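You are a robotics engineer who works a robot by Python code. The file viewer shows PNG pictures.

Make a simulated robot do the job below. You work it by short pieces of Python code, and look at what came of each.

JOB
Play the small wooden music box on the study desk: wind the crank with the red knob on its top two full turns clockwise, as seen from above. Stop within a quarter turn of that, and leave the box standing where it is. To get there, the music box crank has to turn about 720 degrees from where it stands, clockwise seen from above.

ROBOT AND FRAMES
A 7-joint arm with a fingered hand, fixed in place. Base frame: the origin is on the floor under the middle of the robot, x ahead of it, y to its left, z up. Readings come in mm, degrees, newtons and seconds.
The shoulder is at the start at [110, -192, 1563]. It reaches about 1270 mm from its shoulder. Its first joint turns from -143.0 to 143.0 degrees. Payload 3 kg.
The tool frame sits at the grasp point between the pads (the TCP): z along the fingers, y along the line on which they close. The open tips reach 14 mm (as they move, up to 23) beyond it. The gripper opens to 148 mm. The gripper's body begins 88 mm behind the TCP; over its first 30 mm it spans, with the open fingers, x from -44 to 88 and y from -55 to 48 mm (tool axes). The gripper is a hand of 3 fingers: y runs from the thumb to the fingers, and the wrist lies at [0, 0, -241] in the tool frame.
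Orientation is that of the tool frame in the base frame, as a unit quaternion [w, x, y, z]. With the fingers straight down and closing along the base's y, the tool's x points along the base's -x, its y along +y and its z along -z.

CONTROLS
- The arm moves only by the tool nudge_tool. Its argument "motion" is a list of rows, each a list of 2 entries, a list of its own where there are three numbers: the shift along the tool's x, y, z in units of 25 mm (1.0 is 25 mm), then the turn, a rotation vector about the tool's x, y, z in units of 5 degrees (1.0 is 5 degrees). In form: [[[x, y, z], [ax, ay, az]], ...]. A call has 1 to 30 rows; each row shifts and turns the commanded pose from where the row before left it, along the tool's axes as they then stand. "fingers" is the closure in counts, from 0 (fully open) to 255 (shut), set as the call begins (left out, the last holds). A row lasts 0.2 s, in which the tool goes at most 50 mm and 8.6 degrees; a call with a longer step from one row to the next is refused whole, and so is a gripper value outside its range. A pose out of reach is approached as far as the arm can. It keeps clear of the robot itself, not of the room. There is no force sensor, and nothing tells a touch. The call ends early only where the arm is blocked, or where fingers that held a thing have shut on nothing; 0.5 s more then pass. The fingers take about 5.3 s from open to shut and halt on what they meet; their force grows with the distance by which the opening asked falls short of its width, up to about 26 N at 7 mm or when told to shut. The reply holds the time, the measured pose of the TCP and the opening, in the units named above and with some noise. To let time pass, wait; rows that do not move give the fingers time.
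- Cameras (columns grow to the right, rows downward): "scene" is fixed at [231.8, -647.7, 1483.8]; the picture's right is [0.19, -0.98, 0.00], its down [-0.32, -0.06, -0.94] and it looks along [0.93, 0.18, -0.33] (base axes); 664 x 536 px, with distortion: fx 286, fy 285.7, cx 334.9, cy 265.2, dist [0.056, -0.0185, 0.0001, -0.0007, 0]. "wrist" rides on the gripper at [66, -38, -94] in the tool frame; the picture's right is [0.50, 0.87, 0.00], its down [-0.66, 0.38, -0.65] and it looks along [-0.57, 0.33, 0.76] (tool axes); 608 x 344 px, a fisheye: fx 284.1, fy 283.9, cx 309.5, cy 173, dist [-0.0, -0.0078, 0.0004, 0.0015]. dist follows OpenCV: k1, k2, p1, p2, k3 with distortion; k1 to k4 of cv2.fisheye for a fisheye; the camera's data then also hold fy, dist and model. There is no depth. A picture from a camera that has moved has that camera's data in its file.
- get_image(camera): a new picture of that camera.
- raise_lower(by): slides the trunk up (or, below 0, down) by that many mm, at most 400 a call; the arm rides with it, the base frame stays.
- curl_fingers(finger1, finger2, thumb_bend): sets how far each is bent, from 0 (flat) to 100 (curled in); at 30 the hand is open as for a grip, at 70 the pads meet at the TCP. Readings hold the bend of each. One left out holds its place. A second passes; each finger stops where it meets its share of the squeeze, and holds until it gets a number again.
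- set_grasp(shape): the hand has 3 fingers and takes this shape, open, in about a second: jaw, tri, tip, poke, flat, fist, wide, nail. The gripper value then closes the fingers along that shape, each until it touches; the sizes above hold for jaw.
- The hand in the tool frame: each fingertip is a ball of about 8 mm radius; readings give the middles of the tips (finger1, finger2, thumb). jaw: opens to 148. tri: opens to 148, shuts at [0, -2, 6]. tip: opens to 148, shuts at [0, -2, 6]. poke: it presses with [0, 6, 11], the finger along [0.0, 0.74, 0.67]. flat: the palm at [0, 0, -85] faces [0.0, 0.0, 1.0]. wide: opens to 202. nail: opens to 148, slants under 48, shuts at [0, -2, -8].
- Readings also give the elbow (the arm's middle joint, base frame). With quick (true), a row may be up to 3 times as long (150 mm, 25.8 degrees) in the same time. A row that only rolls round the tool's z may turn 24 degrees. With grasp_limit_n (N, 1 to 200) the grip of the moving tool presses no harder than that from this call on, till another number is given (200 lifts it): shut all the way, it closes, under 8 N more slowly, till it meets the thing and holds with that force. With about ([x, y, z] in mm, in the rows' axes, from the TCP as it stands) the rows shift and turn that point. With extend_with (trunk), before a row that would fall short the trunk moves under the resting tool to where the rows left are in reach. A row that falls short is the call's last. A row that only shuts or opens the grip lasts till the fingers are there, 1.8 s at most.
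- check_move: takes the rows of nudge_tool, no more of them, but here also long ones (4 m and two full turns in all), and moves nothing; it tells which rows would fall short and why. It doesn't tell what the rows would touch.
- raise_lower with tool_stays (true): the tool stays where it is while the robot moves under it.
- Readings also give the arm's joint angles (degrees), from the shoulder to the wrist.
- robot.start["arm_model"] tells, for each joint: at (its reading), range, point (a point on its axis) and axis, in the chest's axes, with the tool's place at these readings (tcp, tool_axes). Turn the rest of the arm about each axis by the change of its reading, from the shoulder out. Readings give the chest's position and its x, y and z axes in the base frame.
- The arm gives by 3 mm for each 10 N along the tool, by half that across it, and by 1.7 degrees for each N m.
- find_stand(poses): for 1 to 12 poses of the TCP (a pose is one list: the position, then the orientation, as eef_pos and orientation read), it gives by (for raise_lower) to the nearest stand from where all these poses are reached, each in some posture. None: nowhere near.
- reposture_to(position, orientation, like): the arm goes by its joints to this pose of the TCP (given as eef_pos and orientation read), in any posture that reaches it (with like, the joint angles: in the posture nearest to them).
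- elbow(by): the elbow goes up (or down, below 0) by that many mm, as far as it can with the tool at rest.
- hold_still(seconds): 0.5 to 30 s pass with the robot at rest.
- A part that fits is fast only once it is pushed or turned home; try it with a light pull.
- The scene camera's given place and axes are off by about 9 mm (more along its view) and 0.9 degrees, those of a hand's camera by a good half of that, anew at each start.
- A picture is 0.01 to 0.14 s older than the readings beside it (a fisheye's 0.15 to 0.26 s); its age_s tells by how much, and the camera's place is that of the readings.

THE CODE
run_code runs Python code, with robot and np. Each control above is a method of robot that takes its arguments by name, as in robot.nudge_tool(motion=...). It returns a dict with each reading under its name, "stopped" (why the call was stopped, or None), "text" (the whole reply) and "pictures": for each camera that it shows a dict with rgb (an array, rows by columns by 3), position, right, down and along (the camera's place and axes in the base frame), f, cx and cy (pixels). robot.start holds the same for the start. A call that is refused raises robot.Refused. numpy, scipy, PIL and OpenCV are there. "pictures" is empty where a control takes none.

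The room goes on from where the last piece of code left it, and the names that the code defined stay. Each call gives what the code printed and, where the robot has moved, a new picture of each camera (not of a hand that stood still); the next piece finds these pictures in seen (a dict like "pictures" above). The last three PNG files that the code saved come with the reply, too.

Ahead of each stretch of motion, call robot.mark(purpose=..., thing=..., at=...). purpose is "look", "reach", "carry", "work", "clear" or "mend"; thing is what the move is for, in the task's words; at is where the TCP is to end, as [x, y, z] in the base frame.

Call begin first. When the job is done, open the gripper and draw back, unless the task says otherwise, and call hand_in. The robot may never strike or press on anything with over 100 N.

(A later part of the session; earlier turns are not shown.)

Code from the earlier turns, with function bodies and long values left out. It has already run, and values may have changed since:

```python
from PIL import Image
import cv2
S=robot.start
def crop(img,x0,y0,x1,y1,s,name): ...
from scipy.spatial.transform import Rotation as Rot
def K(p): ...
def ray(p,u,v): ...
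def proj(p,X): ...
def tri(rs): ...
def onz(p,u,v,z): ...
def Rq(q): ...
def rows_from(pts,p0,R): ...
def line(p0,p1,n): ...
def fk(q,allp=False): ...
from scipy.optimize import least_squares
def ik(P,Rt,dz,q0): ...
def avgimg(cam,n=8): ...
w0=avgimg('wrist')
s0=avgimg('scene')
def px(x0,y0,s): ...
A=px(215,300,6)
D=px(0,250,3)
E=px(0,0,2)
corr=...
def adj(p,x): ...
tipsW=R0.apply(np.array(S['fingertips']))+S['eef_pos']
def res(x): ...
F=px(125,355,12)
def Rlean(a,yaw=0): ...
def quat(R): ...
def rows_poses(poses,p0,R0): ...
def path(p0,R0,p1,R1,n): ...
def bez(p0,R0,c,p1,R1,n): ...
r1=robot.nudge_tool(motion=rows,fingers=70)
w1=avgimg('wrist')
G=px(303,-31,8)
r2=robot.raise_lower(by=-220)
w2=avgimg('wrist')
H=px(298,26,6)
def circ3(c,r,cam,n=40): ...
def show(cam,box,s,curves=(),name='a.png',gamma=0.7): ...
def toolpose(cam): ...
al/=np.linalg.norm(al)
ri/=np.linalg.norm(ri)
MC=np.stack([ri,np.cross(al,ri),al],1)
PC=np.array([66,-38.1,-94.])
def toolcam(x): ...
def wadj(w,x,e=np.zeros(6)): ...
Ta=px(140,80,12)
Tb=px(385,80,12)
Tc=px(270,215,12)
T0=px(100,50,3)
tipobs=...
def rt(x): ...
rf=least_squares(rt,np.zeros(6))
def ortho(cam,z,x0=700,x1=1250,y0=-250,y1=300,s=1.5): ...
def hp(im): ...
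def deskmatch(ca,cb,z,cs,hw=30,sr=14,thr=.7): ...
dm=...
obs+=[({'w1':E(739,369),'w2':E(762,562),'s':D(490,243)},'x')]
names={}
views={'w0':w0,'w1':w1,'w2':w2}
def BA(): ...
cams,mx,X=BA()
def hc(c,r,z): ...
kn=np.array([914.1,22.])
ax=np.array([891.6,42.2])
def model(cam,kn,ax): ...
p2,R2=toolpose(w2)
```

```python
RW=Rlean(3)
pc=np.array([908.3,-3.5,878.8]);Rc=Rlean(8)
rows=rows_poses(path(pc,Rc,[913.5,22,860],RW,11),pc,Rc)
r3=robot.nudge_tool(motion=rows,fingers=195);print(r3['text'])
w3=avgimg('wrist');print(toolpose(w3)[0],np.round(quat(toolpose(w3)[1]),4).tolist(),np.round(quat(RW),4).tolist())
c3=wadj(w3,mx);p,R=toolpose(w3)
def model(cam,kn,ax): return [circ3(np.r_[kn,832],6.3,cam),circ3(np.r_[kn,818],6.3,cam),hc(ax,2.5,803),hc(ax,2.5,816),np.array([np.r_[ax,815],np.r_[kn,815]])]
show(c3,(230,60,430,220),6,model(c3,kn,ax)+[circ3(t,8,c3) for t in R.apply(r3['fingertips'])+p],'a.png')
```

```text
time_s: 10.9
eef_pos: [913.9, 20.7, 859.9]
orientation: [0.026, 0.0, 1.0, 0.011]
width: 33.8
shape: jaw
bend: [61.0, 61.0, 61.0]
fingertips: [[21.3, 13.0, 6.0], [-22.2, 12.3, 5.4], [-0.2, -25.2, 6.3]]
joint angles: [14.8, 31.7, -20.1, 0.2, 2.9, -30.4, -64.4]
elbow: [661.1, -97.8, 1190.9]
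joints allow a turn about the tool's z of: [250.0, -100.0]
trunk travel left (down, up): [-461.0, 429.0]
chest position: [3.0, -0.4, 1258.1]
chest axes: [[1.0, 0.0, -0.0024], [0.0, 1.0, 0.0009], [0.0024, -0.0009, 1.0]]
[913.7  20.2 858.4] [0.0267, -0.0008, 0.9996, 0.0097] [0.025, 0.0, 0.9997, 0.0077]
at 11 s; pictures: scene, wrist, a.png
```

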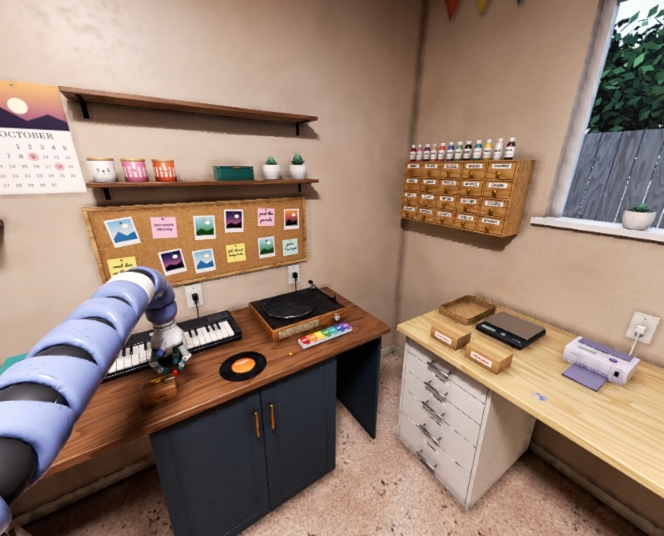

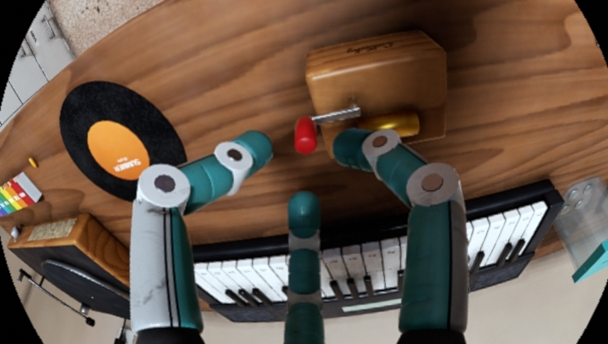

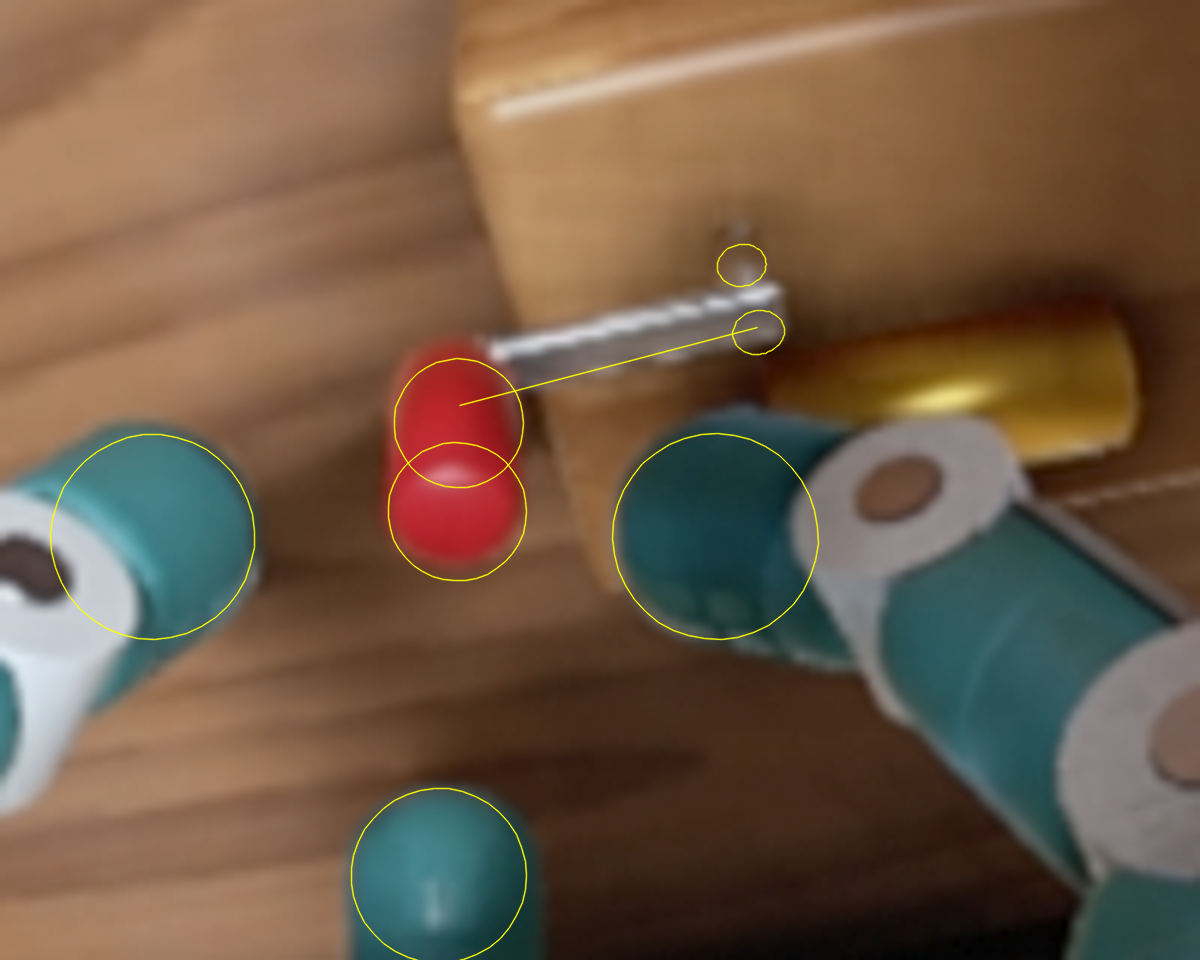

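```python
Image.fromarray(np.hstack([ortho(cams['w2'],749),ortho(c3,749)])).save('c.png')
dm=deskmatch(cams['w2'],c3,749,[(432,415),(470,295),(548,465),(447,660),(560,765),(650,735),(130,110),(50,150),(150,290),(300,520),(380,590),(60,60),(460,570)],hw=26,sr=10,thr=.6)
obs+=[({'w2':a,'w3':b},'d') for a,b in dm]
crop(w3['rgb'],0,0,608,344,2,'a.png')
show(c3,(285,85,385,160),12,name='b.png')
```

```text
no 432 415 0.22195102
470 295 [-1.8  0.9] 0.79
no 548 465 0.16748738
447 660 [-0.6  0.7] 1.0
560 765 [-0.5  0.6] 0.99
650 735 [-0.6  1. ] 0.96
130 110 [-0.6  2.9] 0.99
50 150 [-0.3  2.8] 0.99
no 150 290 0.5761436
300 520 [2.8 4.3] 0.99
380 590 [-0.7  0.5] 1.0
60 60 [-0.4  3.3] 0.99
460 570 [-0.3  1.6] 0.66
at 11 s; pictures: c.png, a.png, b.png
```

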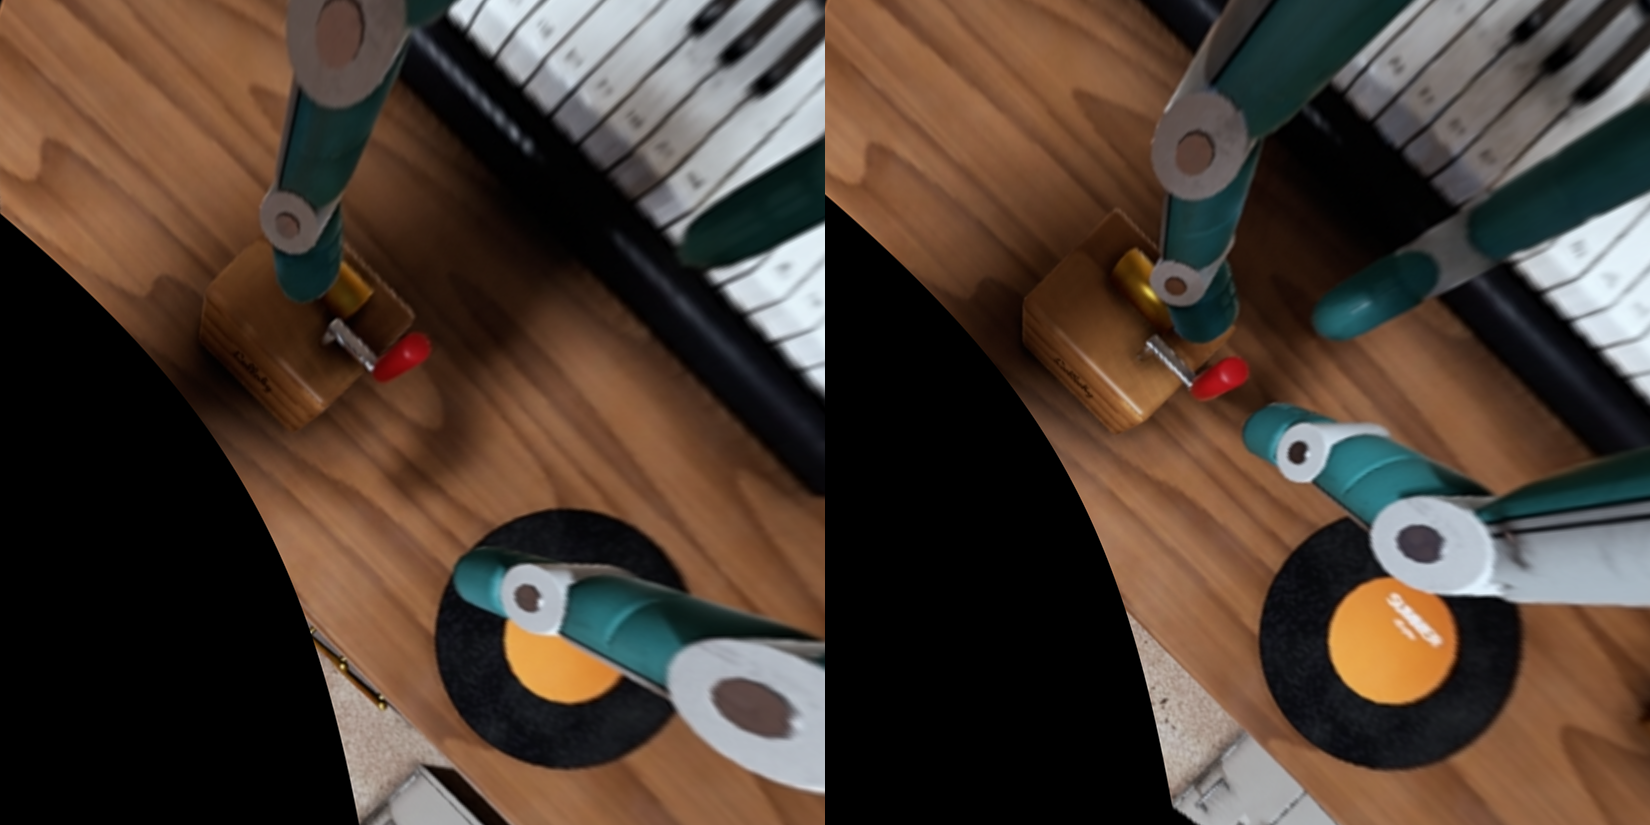

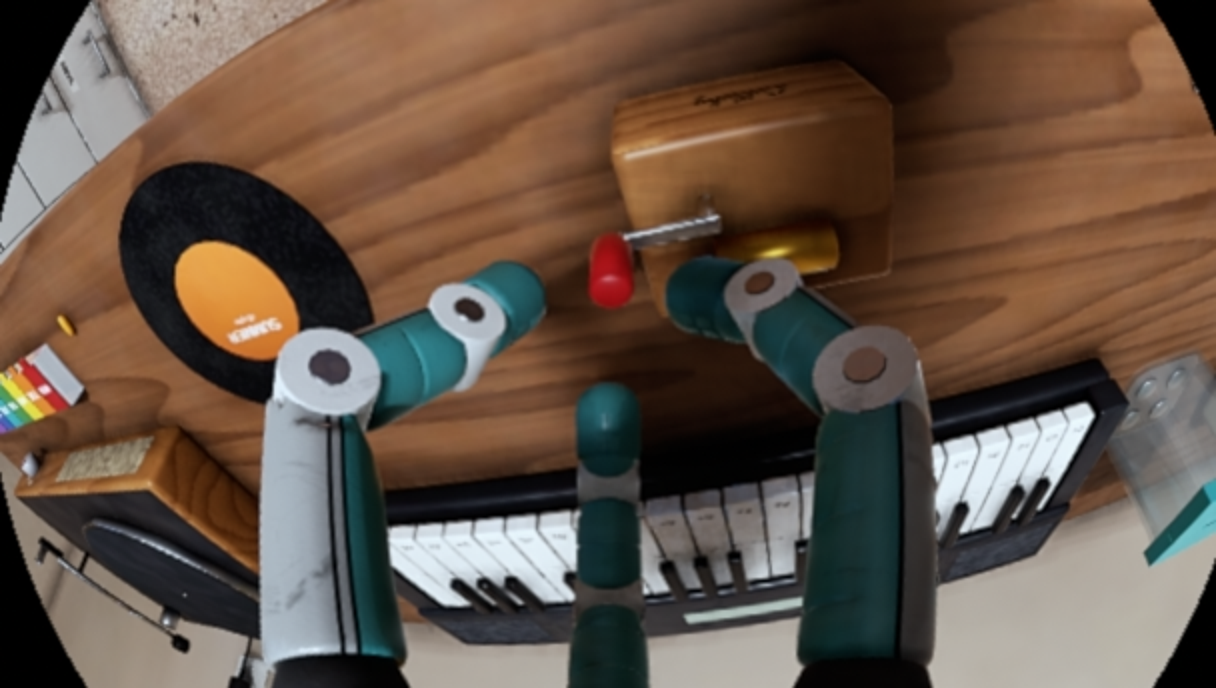

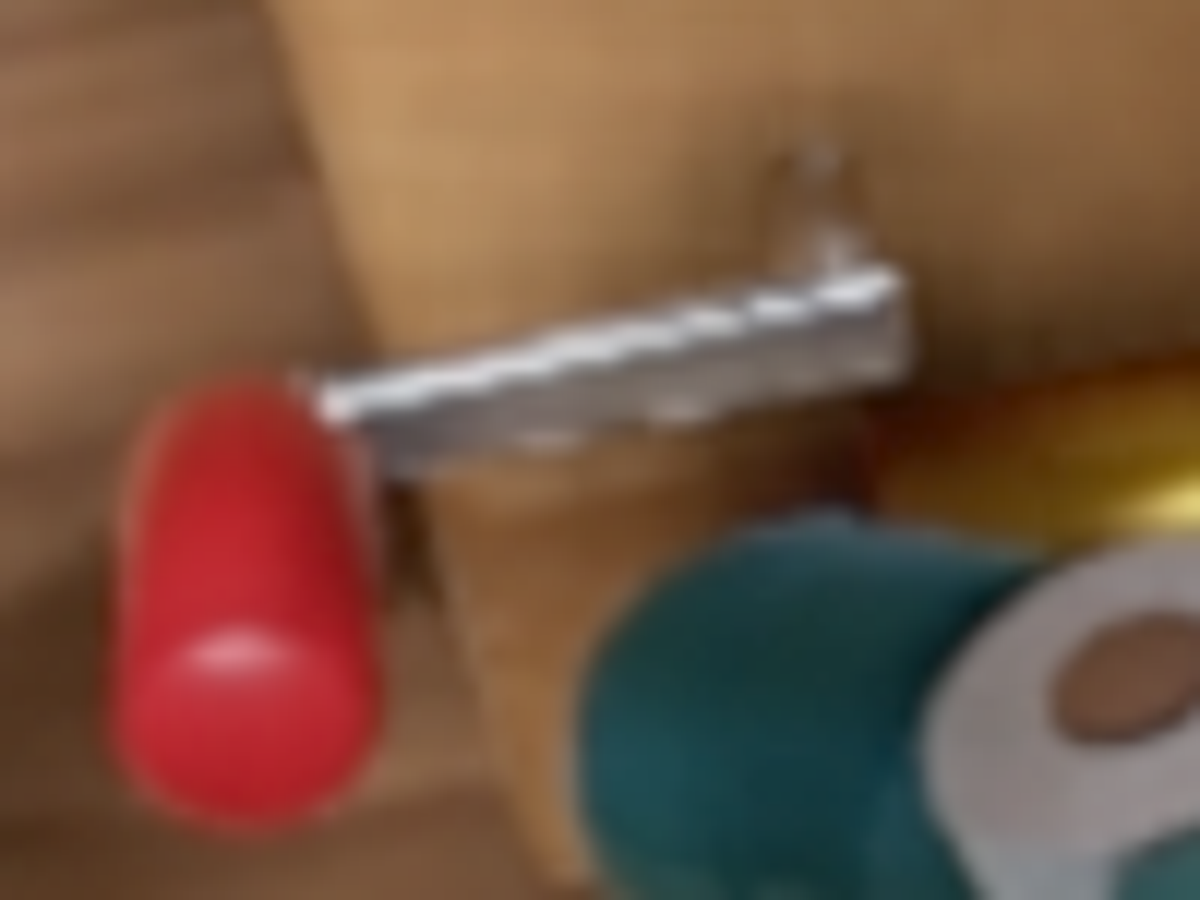

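```python
obs=obs[:-len(dm)]+[({'w2':a,'w3':b},'d') for i,(a,b) in enumerate(dm) if i not in (6,9)]
I=px(285,85,12);J=px(230,60,6)
views['w3']=w3
obs[3][0]['w3']=E(66,325);obs[4][0]['w3']=E(47,343);obs[15][0]['w3']=E(1091,403);obs[17][0]['w3']=E(1150,566)
obs[names['knob']][0]['w3']=I(246,603);obs[names['hub']][0]['w3']=I(850,335)
tipobs+=[(r3['fingertips'][2],J(153,529)),(r3['fingertips'][0],J(722,530)),(r3['fingertips'][1],J(442,877))]
cams,mx,X=BA()
for k,uv in(('w3',I(850,335)),('w2',H(492,525))):
    for z in(814,816): print(k,onz(cams[k],*uv,z))
print('shaft base',onz(cams['w3'],*I(818,185),800))
print('knob top',onz(cams['w3'],*I(246,700),832),onz(cams['w2'],*px(318,90,12)(233,600),832))
print('tool at w3',wadj(w3,np.zeros(6))['position'],cams['w3']['position']-wadj(w3,mx)['position'])
```

```text
cost 27.110037244564577 131
[0.79, -6.81, 5.8, -0.24, 0.2, 0.05, 12.2, -3.52, -7.02, -0.29, 0.59, 0.46, 748.65]
[[0.02, 0.15, -0.23, -0.07, 0.01, -0.01], [0.27, 0.27, 0.03, -0.05, -0.12, 0.05], [-0.59, -0.95, -0.26, 0.05, 0.05, 0.01], [0.31, 0.34, 0.41, 0.08, 0.02, -0.06]]
knob [913.6  21.4 825.2]
gold [913.7  64.3 806.6]
hub [891.6  42.1 814.6]
w3 [891.9  42.5 814. ]
w3 [891.1  41.6 816. ]
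w2 [891.8  42.5 814. ]
w2 [890.8  41.3 816. ]
shaft base [891.3  42.3 800. ]
knob top [913.9  21.5 832. ] [913.8  21.5 832. ]
tool at w3 [842.9 -19.8 948. ] [0.3 0.3 0.4]
at 11 s; pictures: none, as the robot has not moved
```

```python
kn=np.array([913.8,21.5]);ax=np.array([891.4,42.0])
pc=np.array([914.0,20.6,859.3]);Rc=toolpose(w3)[1]
robot.mark(purpose='reach',thing='red knob of the music box crank',at=[913.4,21.4,835.5])
tgt=np.array([913.4,21.4,835.5])
r4=robot.nudge_tool(motion=rows_poses(path(pc,Rc,tgt,Rc,6),pc,Rc),fingers=217);print(r4['text']);pc=tgt
w4=avgimg('wrist');p,R=toolpose(w4);print(p)
c4=wadj(w4,mx)
def model(cam,kn,ax): return [circ3(np.r_[kn,831.5],6.2,cam),hc(kn,4,816),hc(ax,2.5,800),hc(ax,2.5,815.5),np.array([np.r_[ax,815.5],np.r_[kn,815.5]])]
show(c4,(230,80,430,240),6,model(c4,kn,ax)+[circ3(t,8,c4) for t in R.apply(r4['fingertips'])+p],'a.png')
```

```text
time_s: 12.6
eef_pos: [912.0, 22.0, 835.2]
orientation: [0.026, 0.0, 1.0, 0.011]
width: 21.3
shape: jaw
bend: [64.0, 64.0, 65.0]
fingertips: [[16.1, 9.4, 5.5], [-16.8, 8.9, 6.1], [0.3, -19.1, 6.2]]
joint angles: [13.9, 31.2, -19.6, -0.3, 2.0, -29.5, -64.7]
elbow: [662.7, -91.8, 1173.9]
joints allow a turn about the tool's z of: [250.0, -100.0]
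trunk travel left (down, up): [-461.0, 429.0]
chest position: [3.0, -0.4, 1258.1]
chest axes: [[1.0, 0.0, -0.0024], [0.0, 1.0, 0.0009], [0.0024, -0.0009, 1.0]]
[910.9  22.7 834.6]
at 13 s; pictures: scene, wrist, a.png
```

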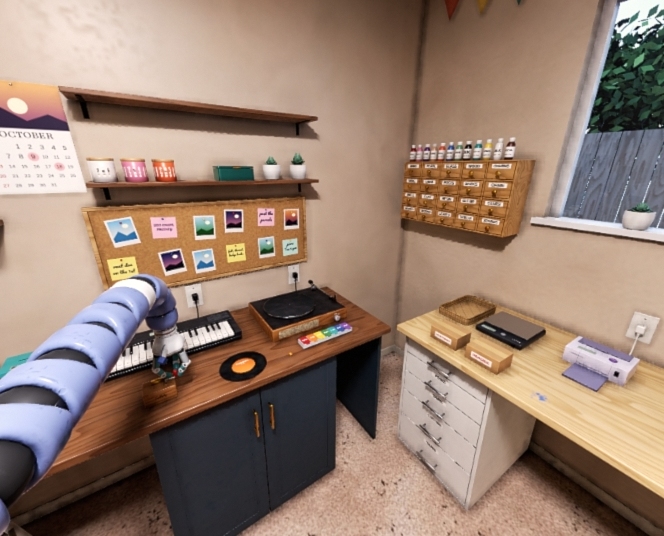

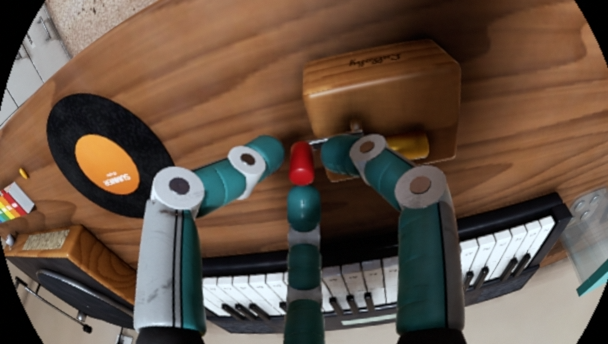

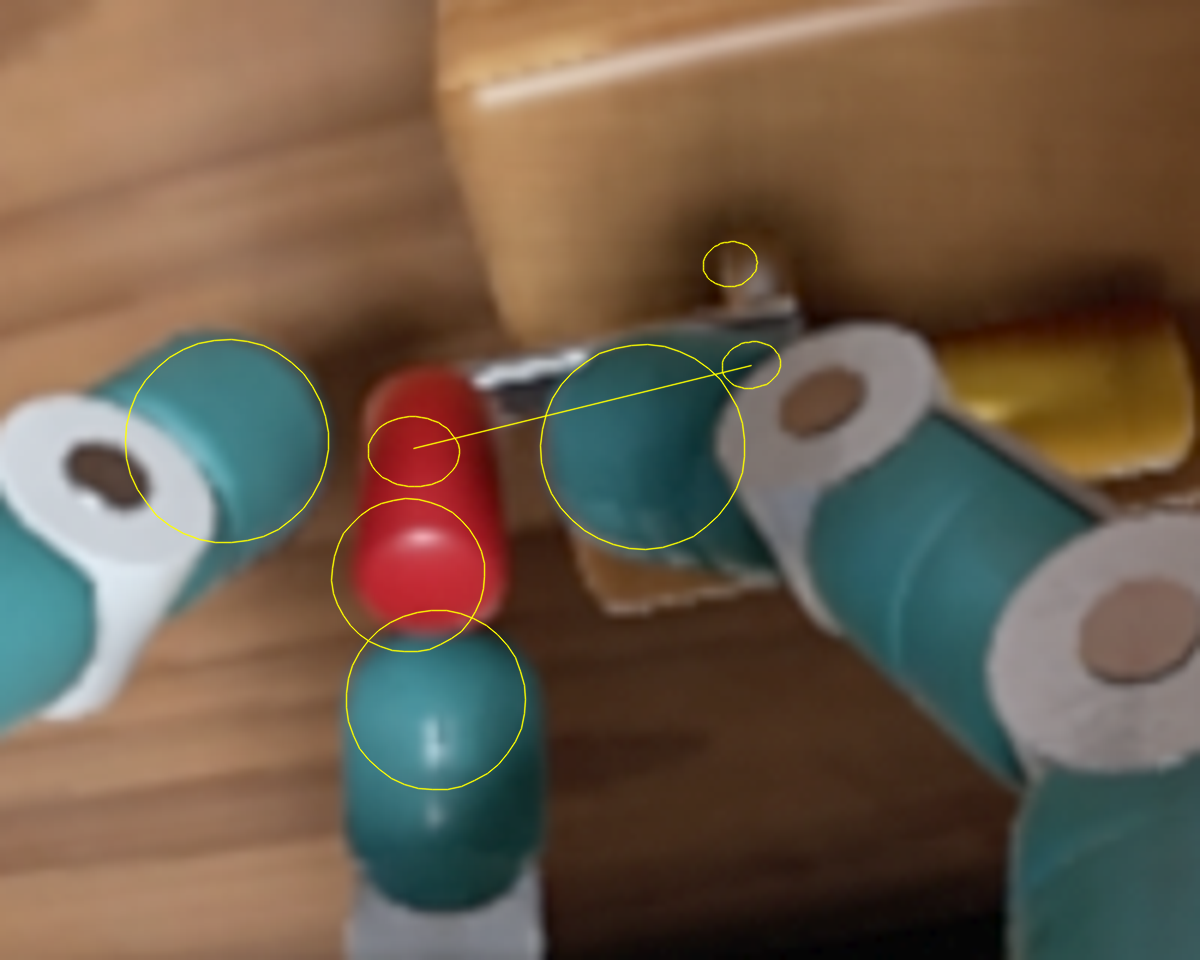

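```python
import io,contextlib
REF=cams['w3'];ZD=748.7
CS=[(447,660),(560,765),(500,750),(470,570),(520,690),(130,110),(50,150),(60,60),(120,230),(200,140),(380,590),(290,510)]
def locate(w,verbose=False):
    e=np.zeros(6)
    for it in range(2):
        c=wadj(w,mx,e)
        with contextlib.redirect_stdout(io.StringIO()): dm=deskmatch(REF,c,ZD,CS,hw=26,sr=12,thr=.85)
        P=np.array([onz(REF,*a,ZD) for a,b in dm]);uv=np.array([b for a,b in dm])
        r=least_squares(lambda e:np.r_[(proj(wadj(w,mx,e),P)-uv).ravel()/.3,e/[1.2,1.2,1.2,.15,.15,.15]],e,loss='cauchy',f_scale=2);e=r.x
    if verbose: print(len(dm),r.fun,e.round(2).tolist())
    return wadj(w,mx,e),toolpose(w)[0]+e[:3]
c4,p4=locate(w4,True);print(p4)
bA=onz(REF,*E(612,103),ZD);bB=onz(REF,*E(843,59),ZD);print(bA,bB)
ul=(bB-bA)/np.linalg.norm(bB-bA);ub=np.array([ul[1],-ul[0],0])
def boxc(): 
    up=np.array([0,0,50.]);return [np.array([bA,bB,bB+up,bA+up,bA]),np.array([bA+up,bA+up+ub*68,bB+up+ub*68,bB+up])]
show(REF,(230,10,480,220),5,model(REF,kn,ax)+boxc(),'a.png')
show(c4,(230,10,480,220),5,model(c4,kn,ax)+boxc(),'b.png')
```

```text
12 [  0.1   0.1  -0.3  -0.2   0.1  -0.3  -0.    0.3  -0.1  -0.3  -0.6   0.4
   1.2  -0.9   7.   -1.   -1.    0.8   0.1   0.2   0.4   0.  -34.8  16.3
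   2.4  -0.6   0.    0.3  -0.    0.5] [2.91, -0.69, 0.0, 0.05, -0.0, 0.08]
[913.8  22.  834.6]
[893.8   9.6 748.7] [830.9  73.2 748.7]
at 13 s; pictures: a.png, b.png
```

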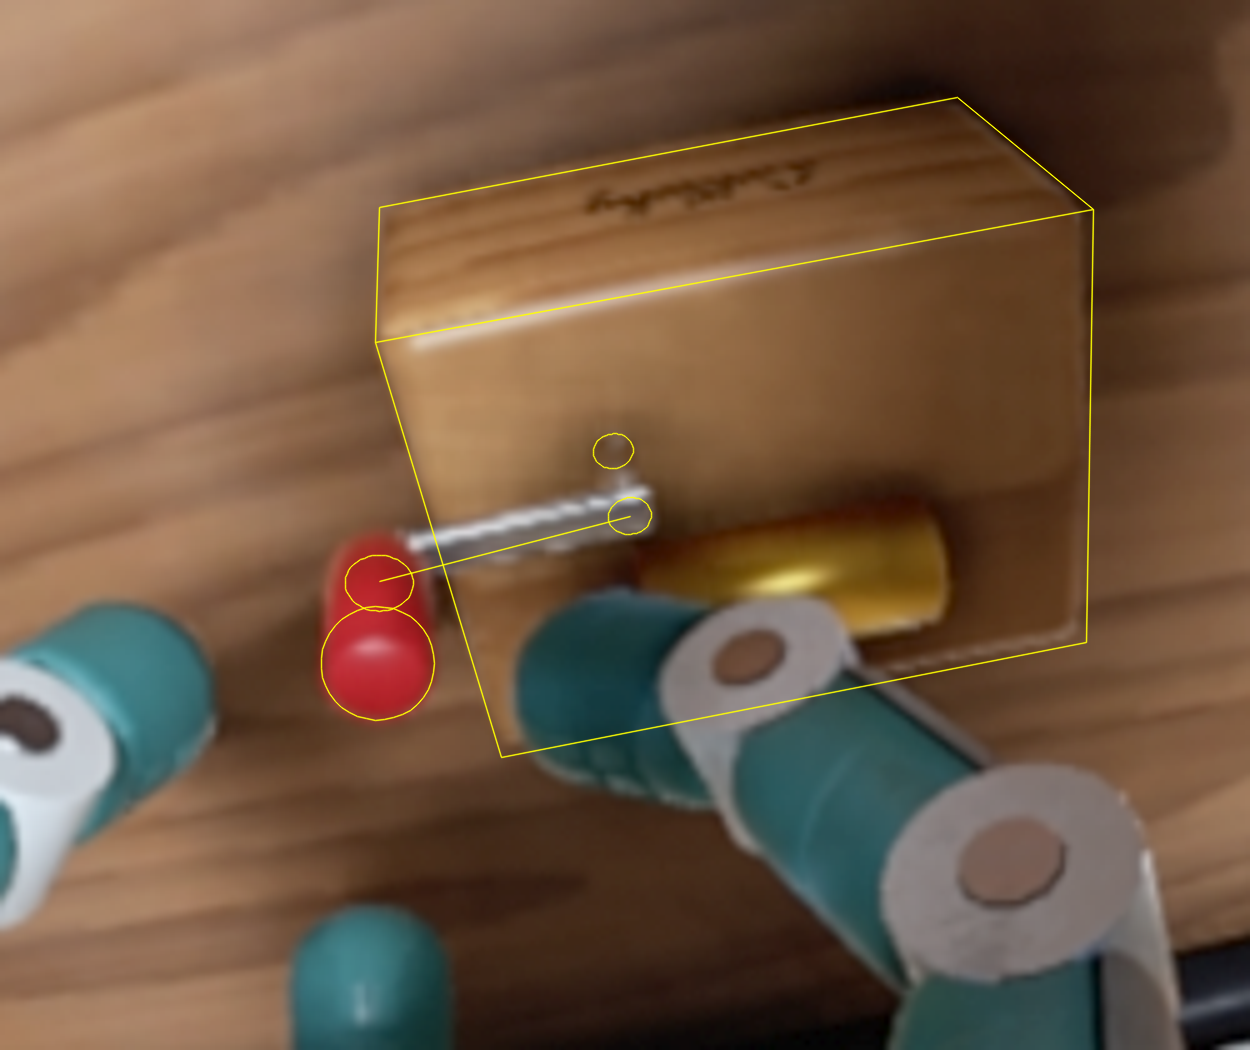

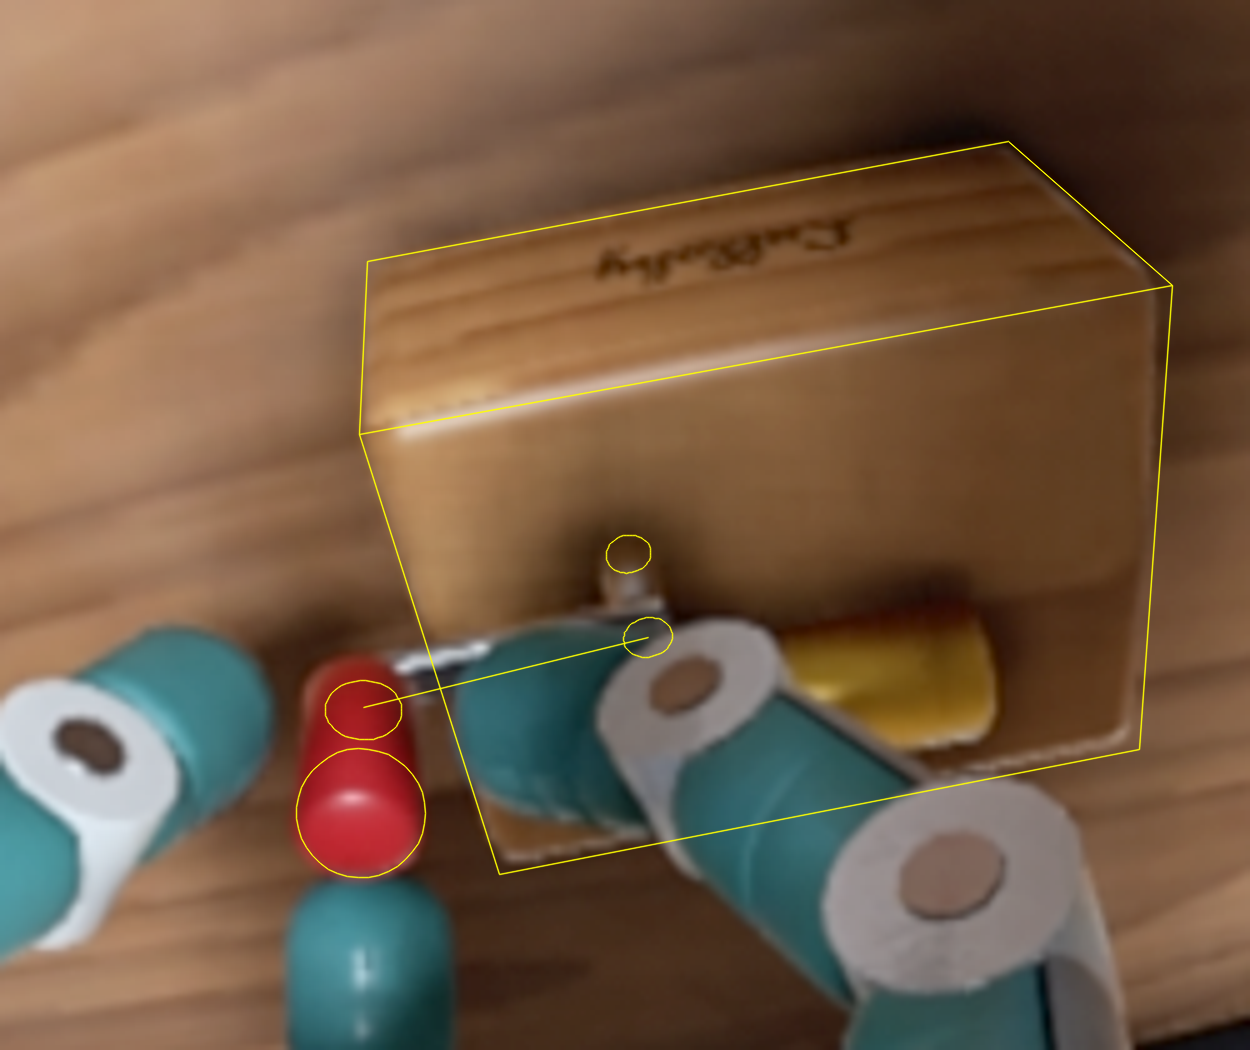

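```python
r5=robot.nudge_tool(motion=[[[0,0,0],[0,0,0]]],fingers=231,grasp_limit_n=4);print(r5['width'],r5['fingertips'],r5['stopped'])
pc=np.array([913.7,21.8,834.8]);ZT=834.8
cen=np.array([891.4,42.2]);RAD=30.0;th0=-43.5;done=0.
def cpt(a): return np.array([cen[0]+RAD*np.cos(np.radians(th0-a)),cen[1]+RAD*np.sin(np.radians(th0-a)),ZT])
def wind(to,n):
    global pc,done
    w=np.ones(n);w[0]=w[-1]=.55;an=done+(to-done)*np.cumsum(w)/w.sum()
    robot.mark(purpose='work',thing='music box crank',at=[float(v) for v in cpt(to)])
    r=robot.nudge_tool(motion=rows_poses([(cpt(a),Rc) for a in an],pc,Rc));pc=cpt(to);done=to
    print(r['text'],r['stopped']);return r
def check():
    w=avgimg('wrist',4);c,p=locate(w,True);print('seen tcp',p,'commanded',pc)
    k=ax+30.2*np.array([np.cos(np.radians(th0-done)),np.sin(np.radians(th0-done))])
    show(c,(170,0,500,260),4,model(c,k,ax)+boxc(),'a.png');return c,p
r6=wind(120,13);c6,p6=check()
```

```text
15.9 [[10.6, 7.3, 5.0], [-9.8, 5.4, 3.4], [0.0, -14.3, 5.3]] None
time_s: 16.8
eef_pos: [861.8, 33.3, 835.3]
orientation: [0.026, 0.0, 1.0, 0.011]
width: 14.2
shape: jaw
bend: [67.0, 66.0, 66.0]
fingertips: [[13.0, 7.2, 5.6], [-12.8, 7.2, 5.6], [0.0, -14.8, 6.3]]
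joint angles: [27.9, 32.4, -30.3, -1.1, 5.6, -28.6, -57.6]
elbow: [629.5, -105.7, 1186.0]
joints allow a turn about the tool's z of: [230.0, -110.0]
trunk travel left (down, up): [-461.0, 429.0]
chest position: [2.7, -0.5, 1258.1]
chest axes: [[1.0, 0.0, -0.0021], [0.0, 1.0, 0.0011], [0.0021, -0.0011, 1.0]] None
11 [ 0.   0.  -0.1  0.2  0.1 -0.5 -0.1 -0.   0.1 -0.2  0.1 -0.1  0.1 -0.1
  0.1 -0.2 -1.1  0.3  0.4 -0.1 -0.   0.5  0.9 -2.1 -0.9 -0.2 -0.2  0.6] [1.08, -2.5, -1.07, -0.03, -0.03, 0.1]
seen tcp [863.1  32.5 834.4] commanded [862.6  33.7 834.8]
at 17 s; pictures: scene, wrist, a.png
```

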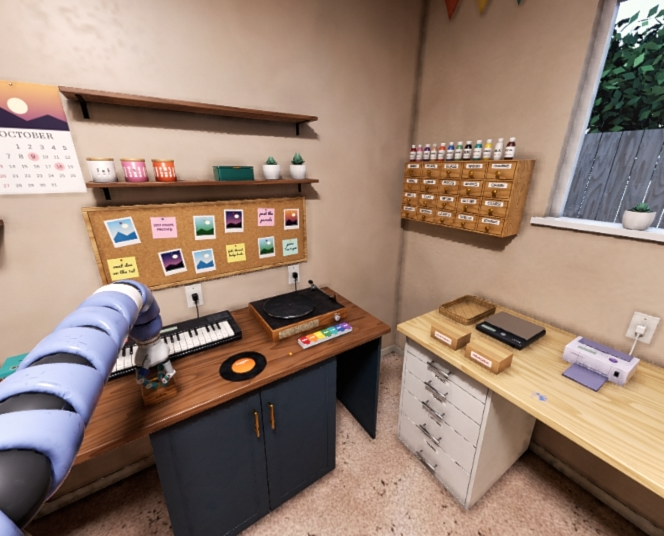

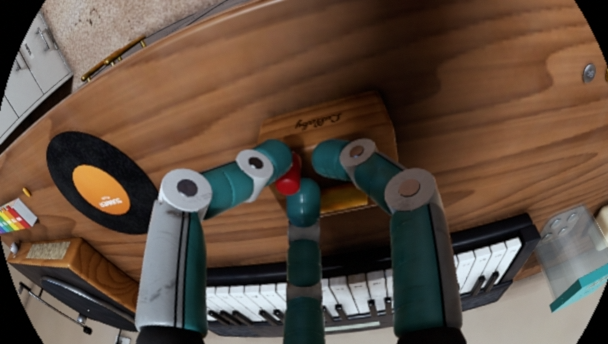

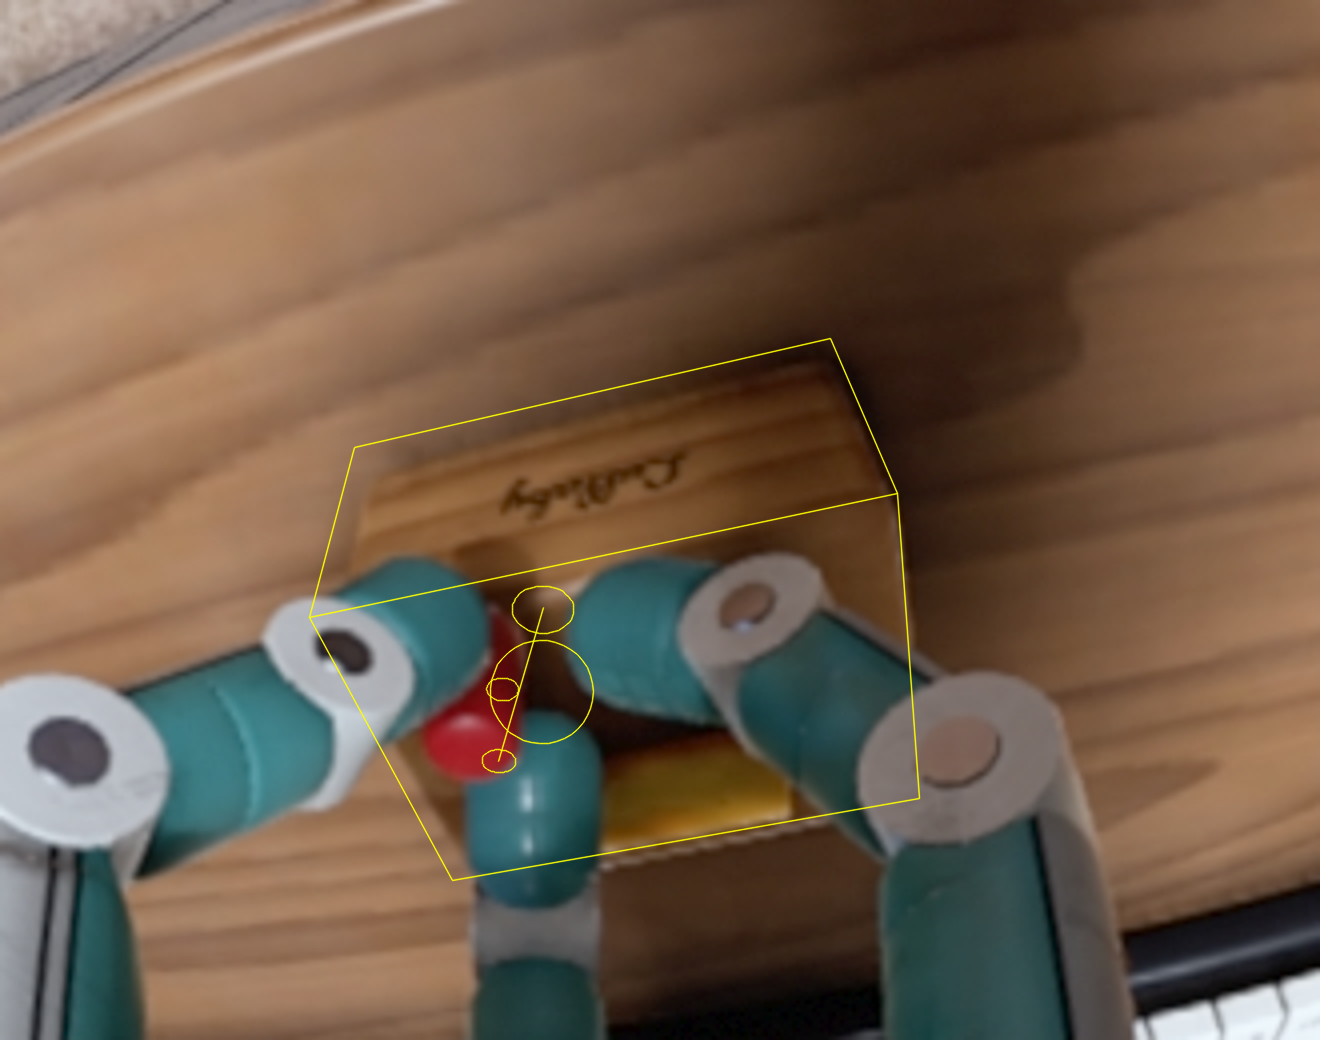

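```python
print(r5['text'])
w7=avgimg('wrist');c7,p7=locate(w7);s7=avgimg('scene');print(p7,np.abs(w7['rgb'].astype(int)-c6['rgb'])[90:220,250:400].mean())
show(c7,(245,80,405,235),7,name='a.png')
a=Image.fromarray(s0['rgb']).crop((125,345,205,420)).resize((720,675),Image.BICUBIC);b=Image.fromarray((255*(s7['rgb']/255.)**.7).astype(np.uint8)).crop((125,345,205,420)).resize((720,675),Image.BICUBIC)
Image.fromarray(np.hstack([a,b])).save('b.png')
Q=px(170,0,4)
print('knob',onz(c7,*Q(473,728),831.5))
print(onz(c7,*Q(372,480),ZD),onz(c7,*Q(826,358),ZD),bA,bB)
```

```text
time_s: 13.8
eef_pos: [912.0, 21.9, 835.3]
orientation: [0.026, 0.0, 1.0, 0.011]
width: 15.9
shape: jaw
bend: [68.0, 69.0, 66.0]
fingertips: [[10.6, 7.3, 5.0], [-9.8, 5.4, 3.4], [0.0, -14.3, 5.3]]
joint angles: [13.9, 31.2, -19.6, -0.3, 2.0, -29.5, -64.7]
elbow: [662.7, -91.8, 1173.9]
joints allow a turn about the tool's z of: [250.0, -100.0]
trunk travel left (down, up): [-461.0, 429.0]
chest position: [3.1, -0.4, 1258.1]
chest axes: [[1.0, 0.0, -0.0024], [0.0, 1.0, 0.001], [0.0024, -0.001, 1.0]]
[863.1  32.4 834.5] 1.5096239316239317
knob [872.1  28.9 831.5]
[899.   15.4 748.7] [834.5  74.8 748.7] [893.8   9.6 748.7] [830.9  73.2 748.7]
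at 17 s; pictures: a.png, b.png
```

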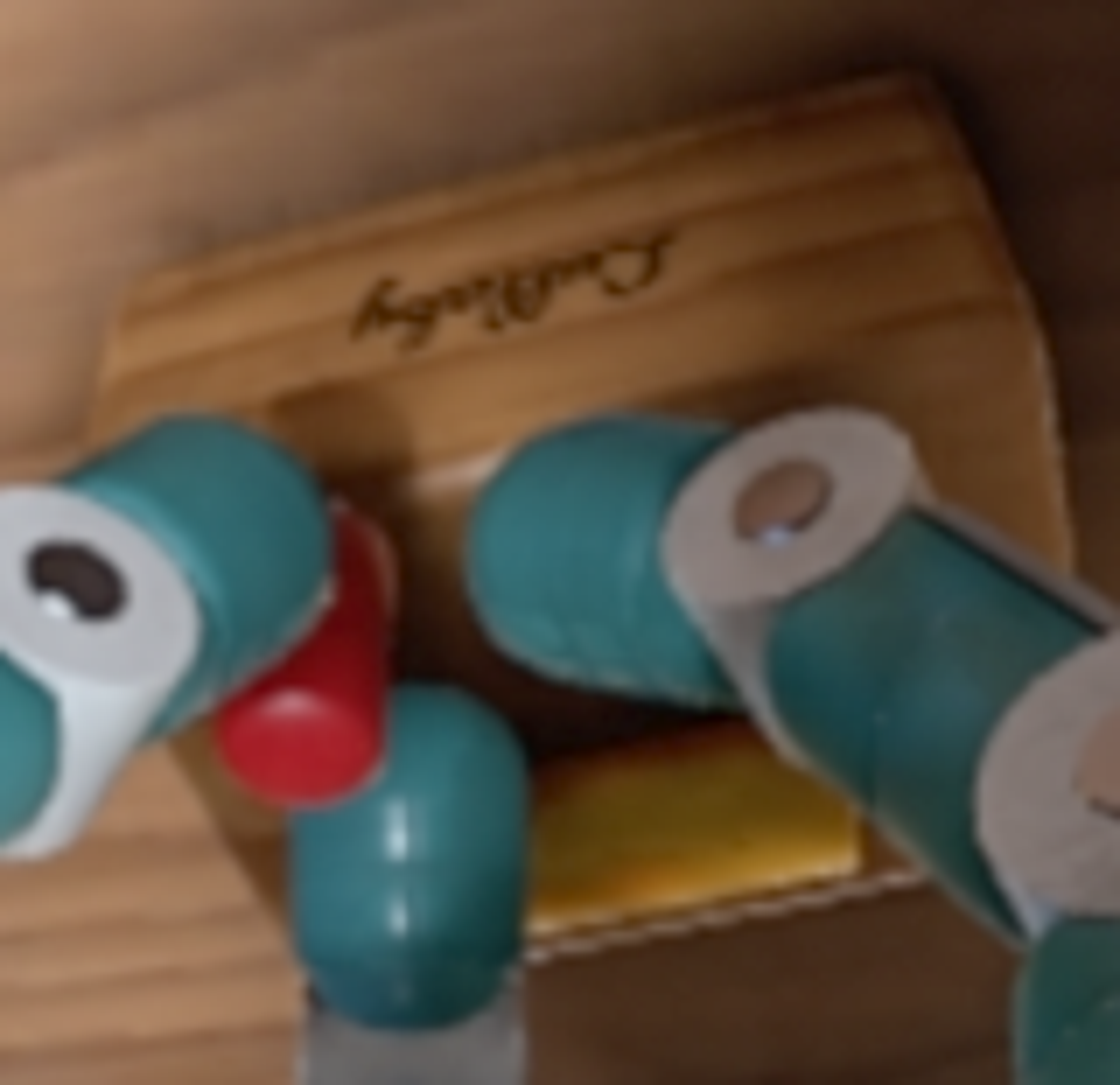

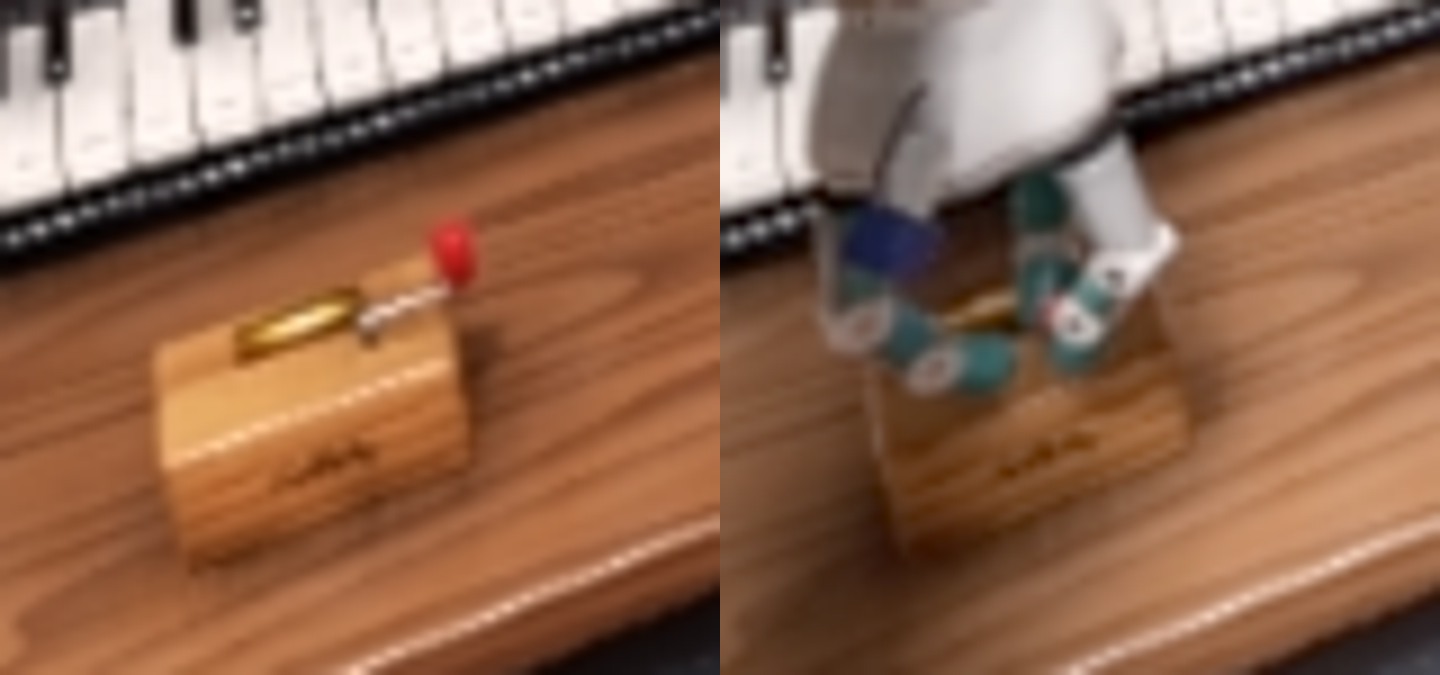

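```python
from scipy.optimize import minimize
from scipy.ndimage import map_coordinates,gaussian_filter
ax0=np.array([891.5,42.2])
def btf(P,b):
    P=np.atleast_2d(P).astype(float);o=np.r_[ax0,0];return Rot.from_euler('z',b[2],degrees=True).apply(P-o)+o+[b[0],b[1],0]
def face(cam,b,off=0.5,zr=(2,34),ur=(6,84)):
    U,Z=np.meshgrid(np.arange(*ur,.5),np.arange(*zr,.5));P=bA+U.reshape(-1,1)*ul+Z.reshape(-1,1)*[0,0,1]+ub*off
    q=proj(cam,btf(P,b));g=np.log(cam['rgb'].astype(float).mean(2)+10)
    im=map_coordinates(g,[q[:,1],q[:,0]],order=3).reshape(U.shape);im=gaussian_filter(im,1.5)-gaussian_filter(im,8);return (im-im.mean())/im.std()
for off in(-2,-1,0,1,2,3): print(off,(face(c4,[0,0,0],off)*face(cams['w2'],[0,0,0],off)).mean().round(3),(face(c4,[0,0,0],off)*face(REF,[0,0,0],off)).mean().round(3))
def boxfit(cam,b0):
    ref=face(c4,[0,0,0]);r=minimize(lambda b:-(face(cam,b)*ref).mean(),b0,method='Nelder-Mead',options=dict(initial_simplex=np.array(b0)+np.r_[np.zeros((1,3)),np.eye(3)],xatol=.03,fatol=1e-4));return r.x,-r.fun
for b0 in([4,4,2],[3,3,0],[5,3,1]): print(boxfit(c7,b0))
b7=boxfit(c7,[4,4,2])[0];ax7=ax0+b7[:2]
Z7=px(245,80,7)
for z in(825,828,831,834):
    k=onz(c7,*Z7(301,726),z);print(k,np.linalg.norm(k[:2]-ax7),np.degrees(np.arctan2(*(k[:2]-ax7)[::-1])))
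k7=onz(c7,*Z7(301,726),831.5)[:2]
tw=Rc.apply(r6['fingertips'])+p7;print(tw)
show(c7,(245,80,405,235),7,model(c7,k7,ax7)+[btf(c,b7) for c in boxc()]+[circ3(t,8,c7) for t in tw],name='a.png')
show(c4,(275,130,330,200),14,name='b.png');show(c7,(265,135,325,205),14,name='c.png')
```

```text
-2 0.943 0.915
-1 0.914 0.932
0 0.866 0.939
1 0.796 0.921
2 0.72 0.883
3 0.614 0.804
(array([5.3, 4.5, 2. ]), np.float64(0.9285566495779455))
(array([5.3, 4.5, 2. ]), np.float64(0.9285553758277328))
(array([5.3, 4.5, 2. ]), np.float64(0.9285406687312437))
[879.4  32.  825. ] 22.74431037537487 -139.86137325991797
[876.6  30.8 828. ] 25.72480404009329 -141.84102989276204
[873.7  29.6 831. ] 28.729618071777658 -143.40814366029355
[870.9  28.3 834. ] 31.751848598127616 -144.67773799734715
[[850.4  39.7 828.3]
 [876.2  39.7 829.7]
 [863.5  17.7 827.9]]
at 17 s; pictures: a.png, b.png, c.png
```

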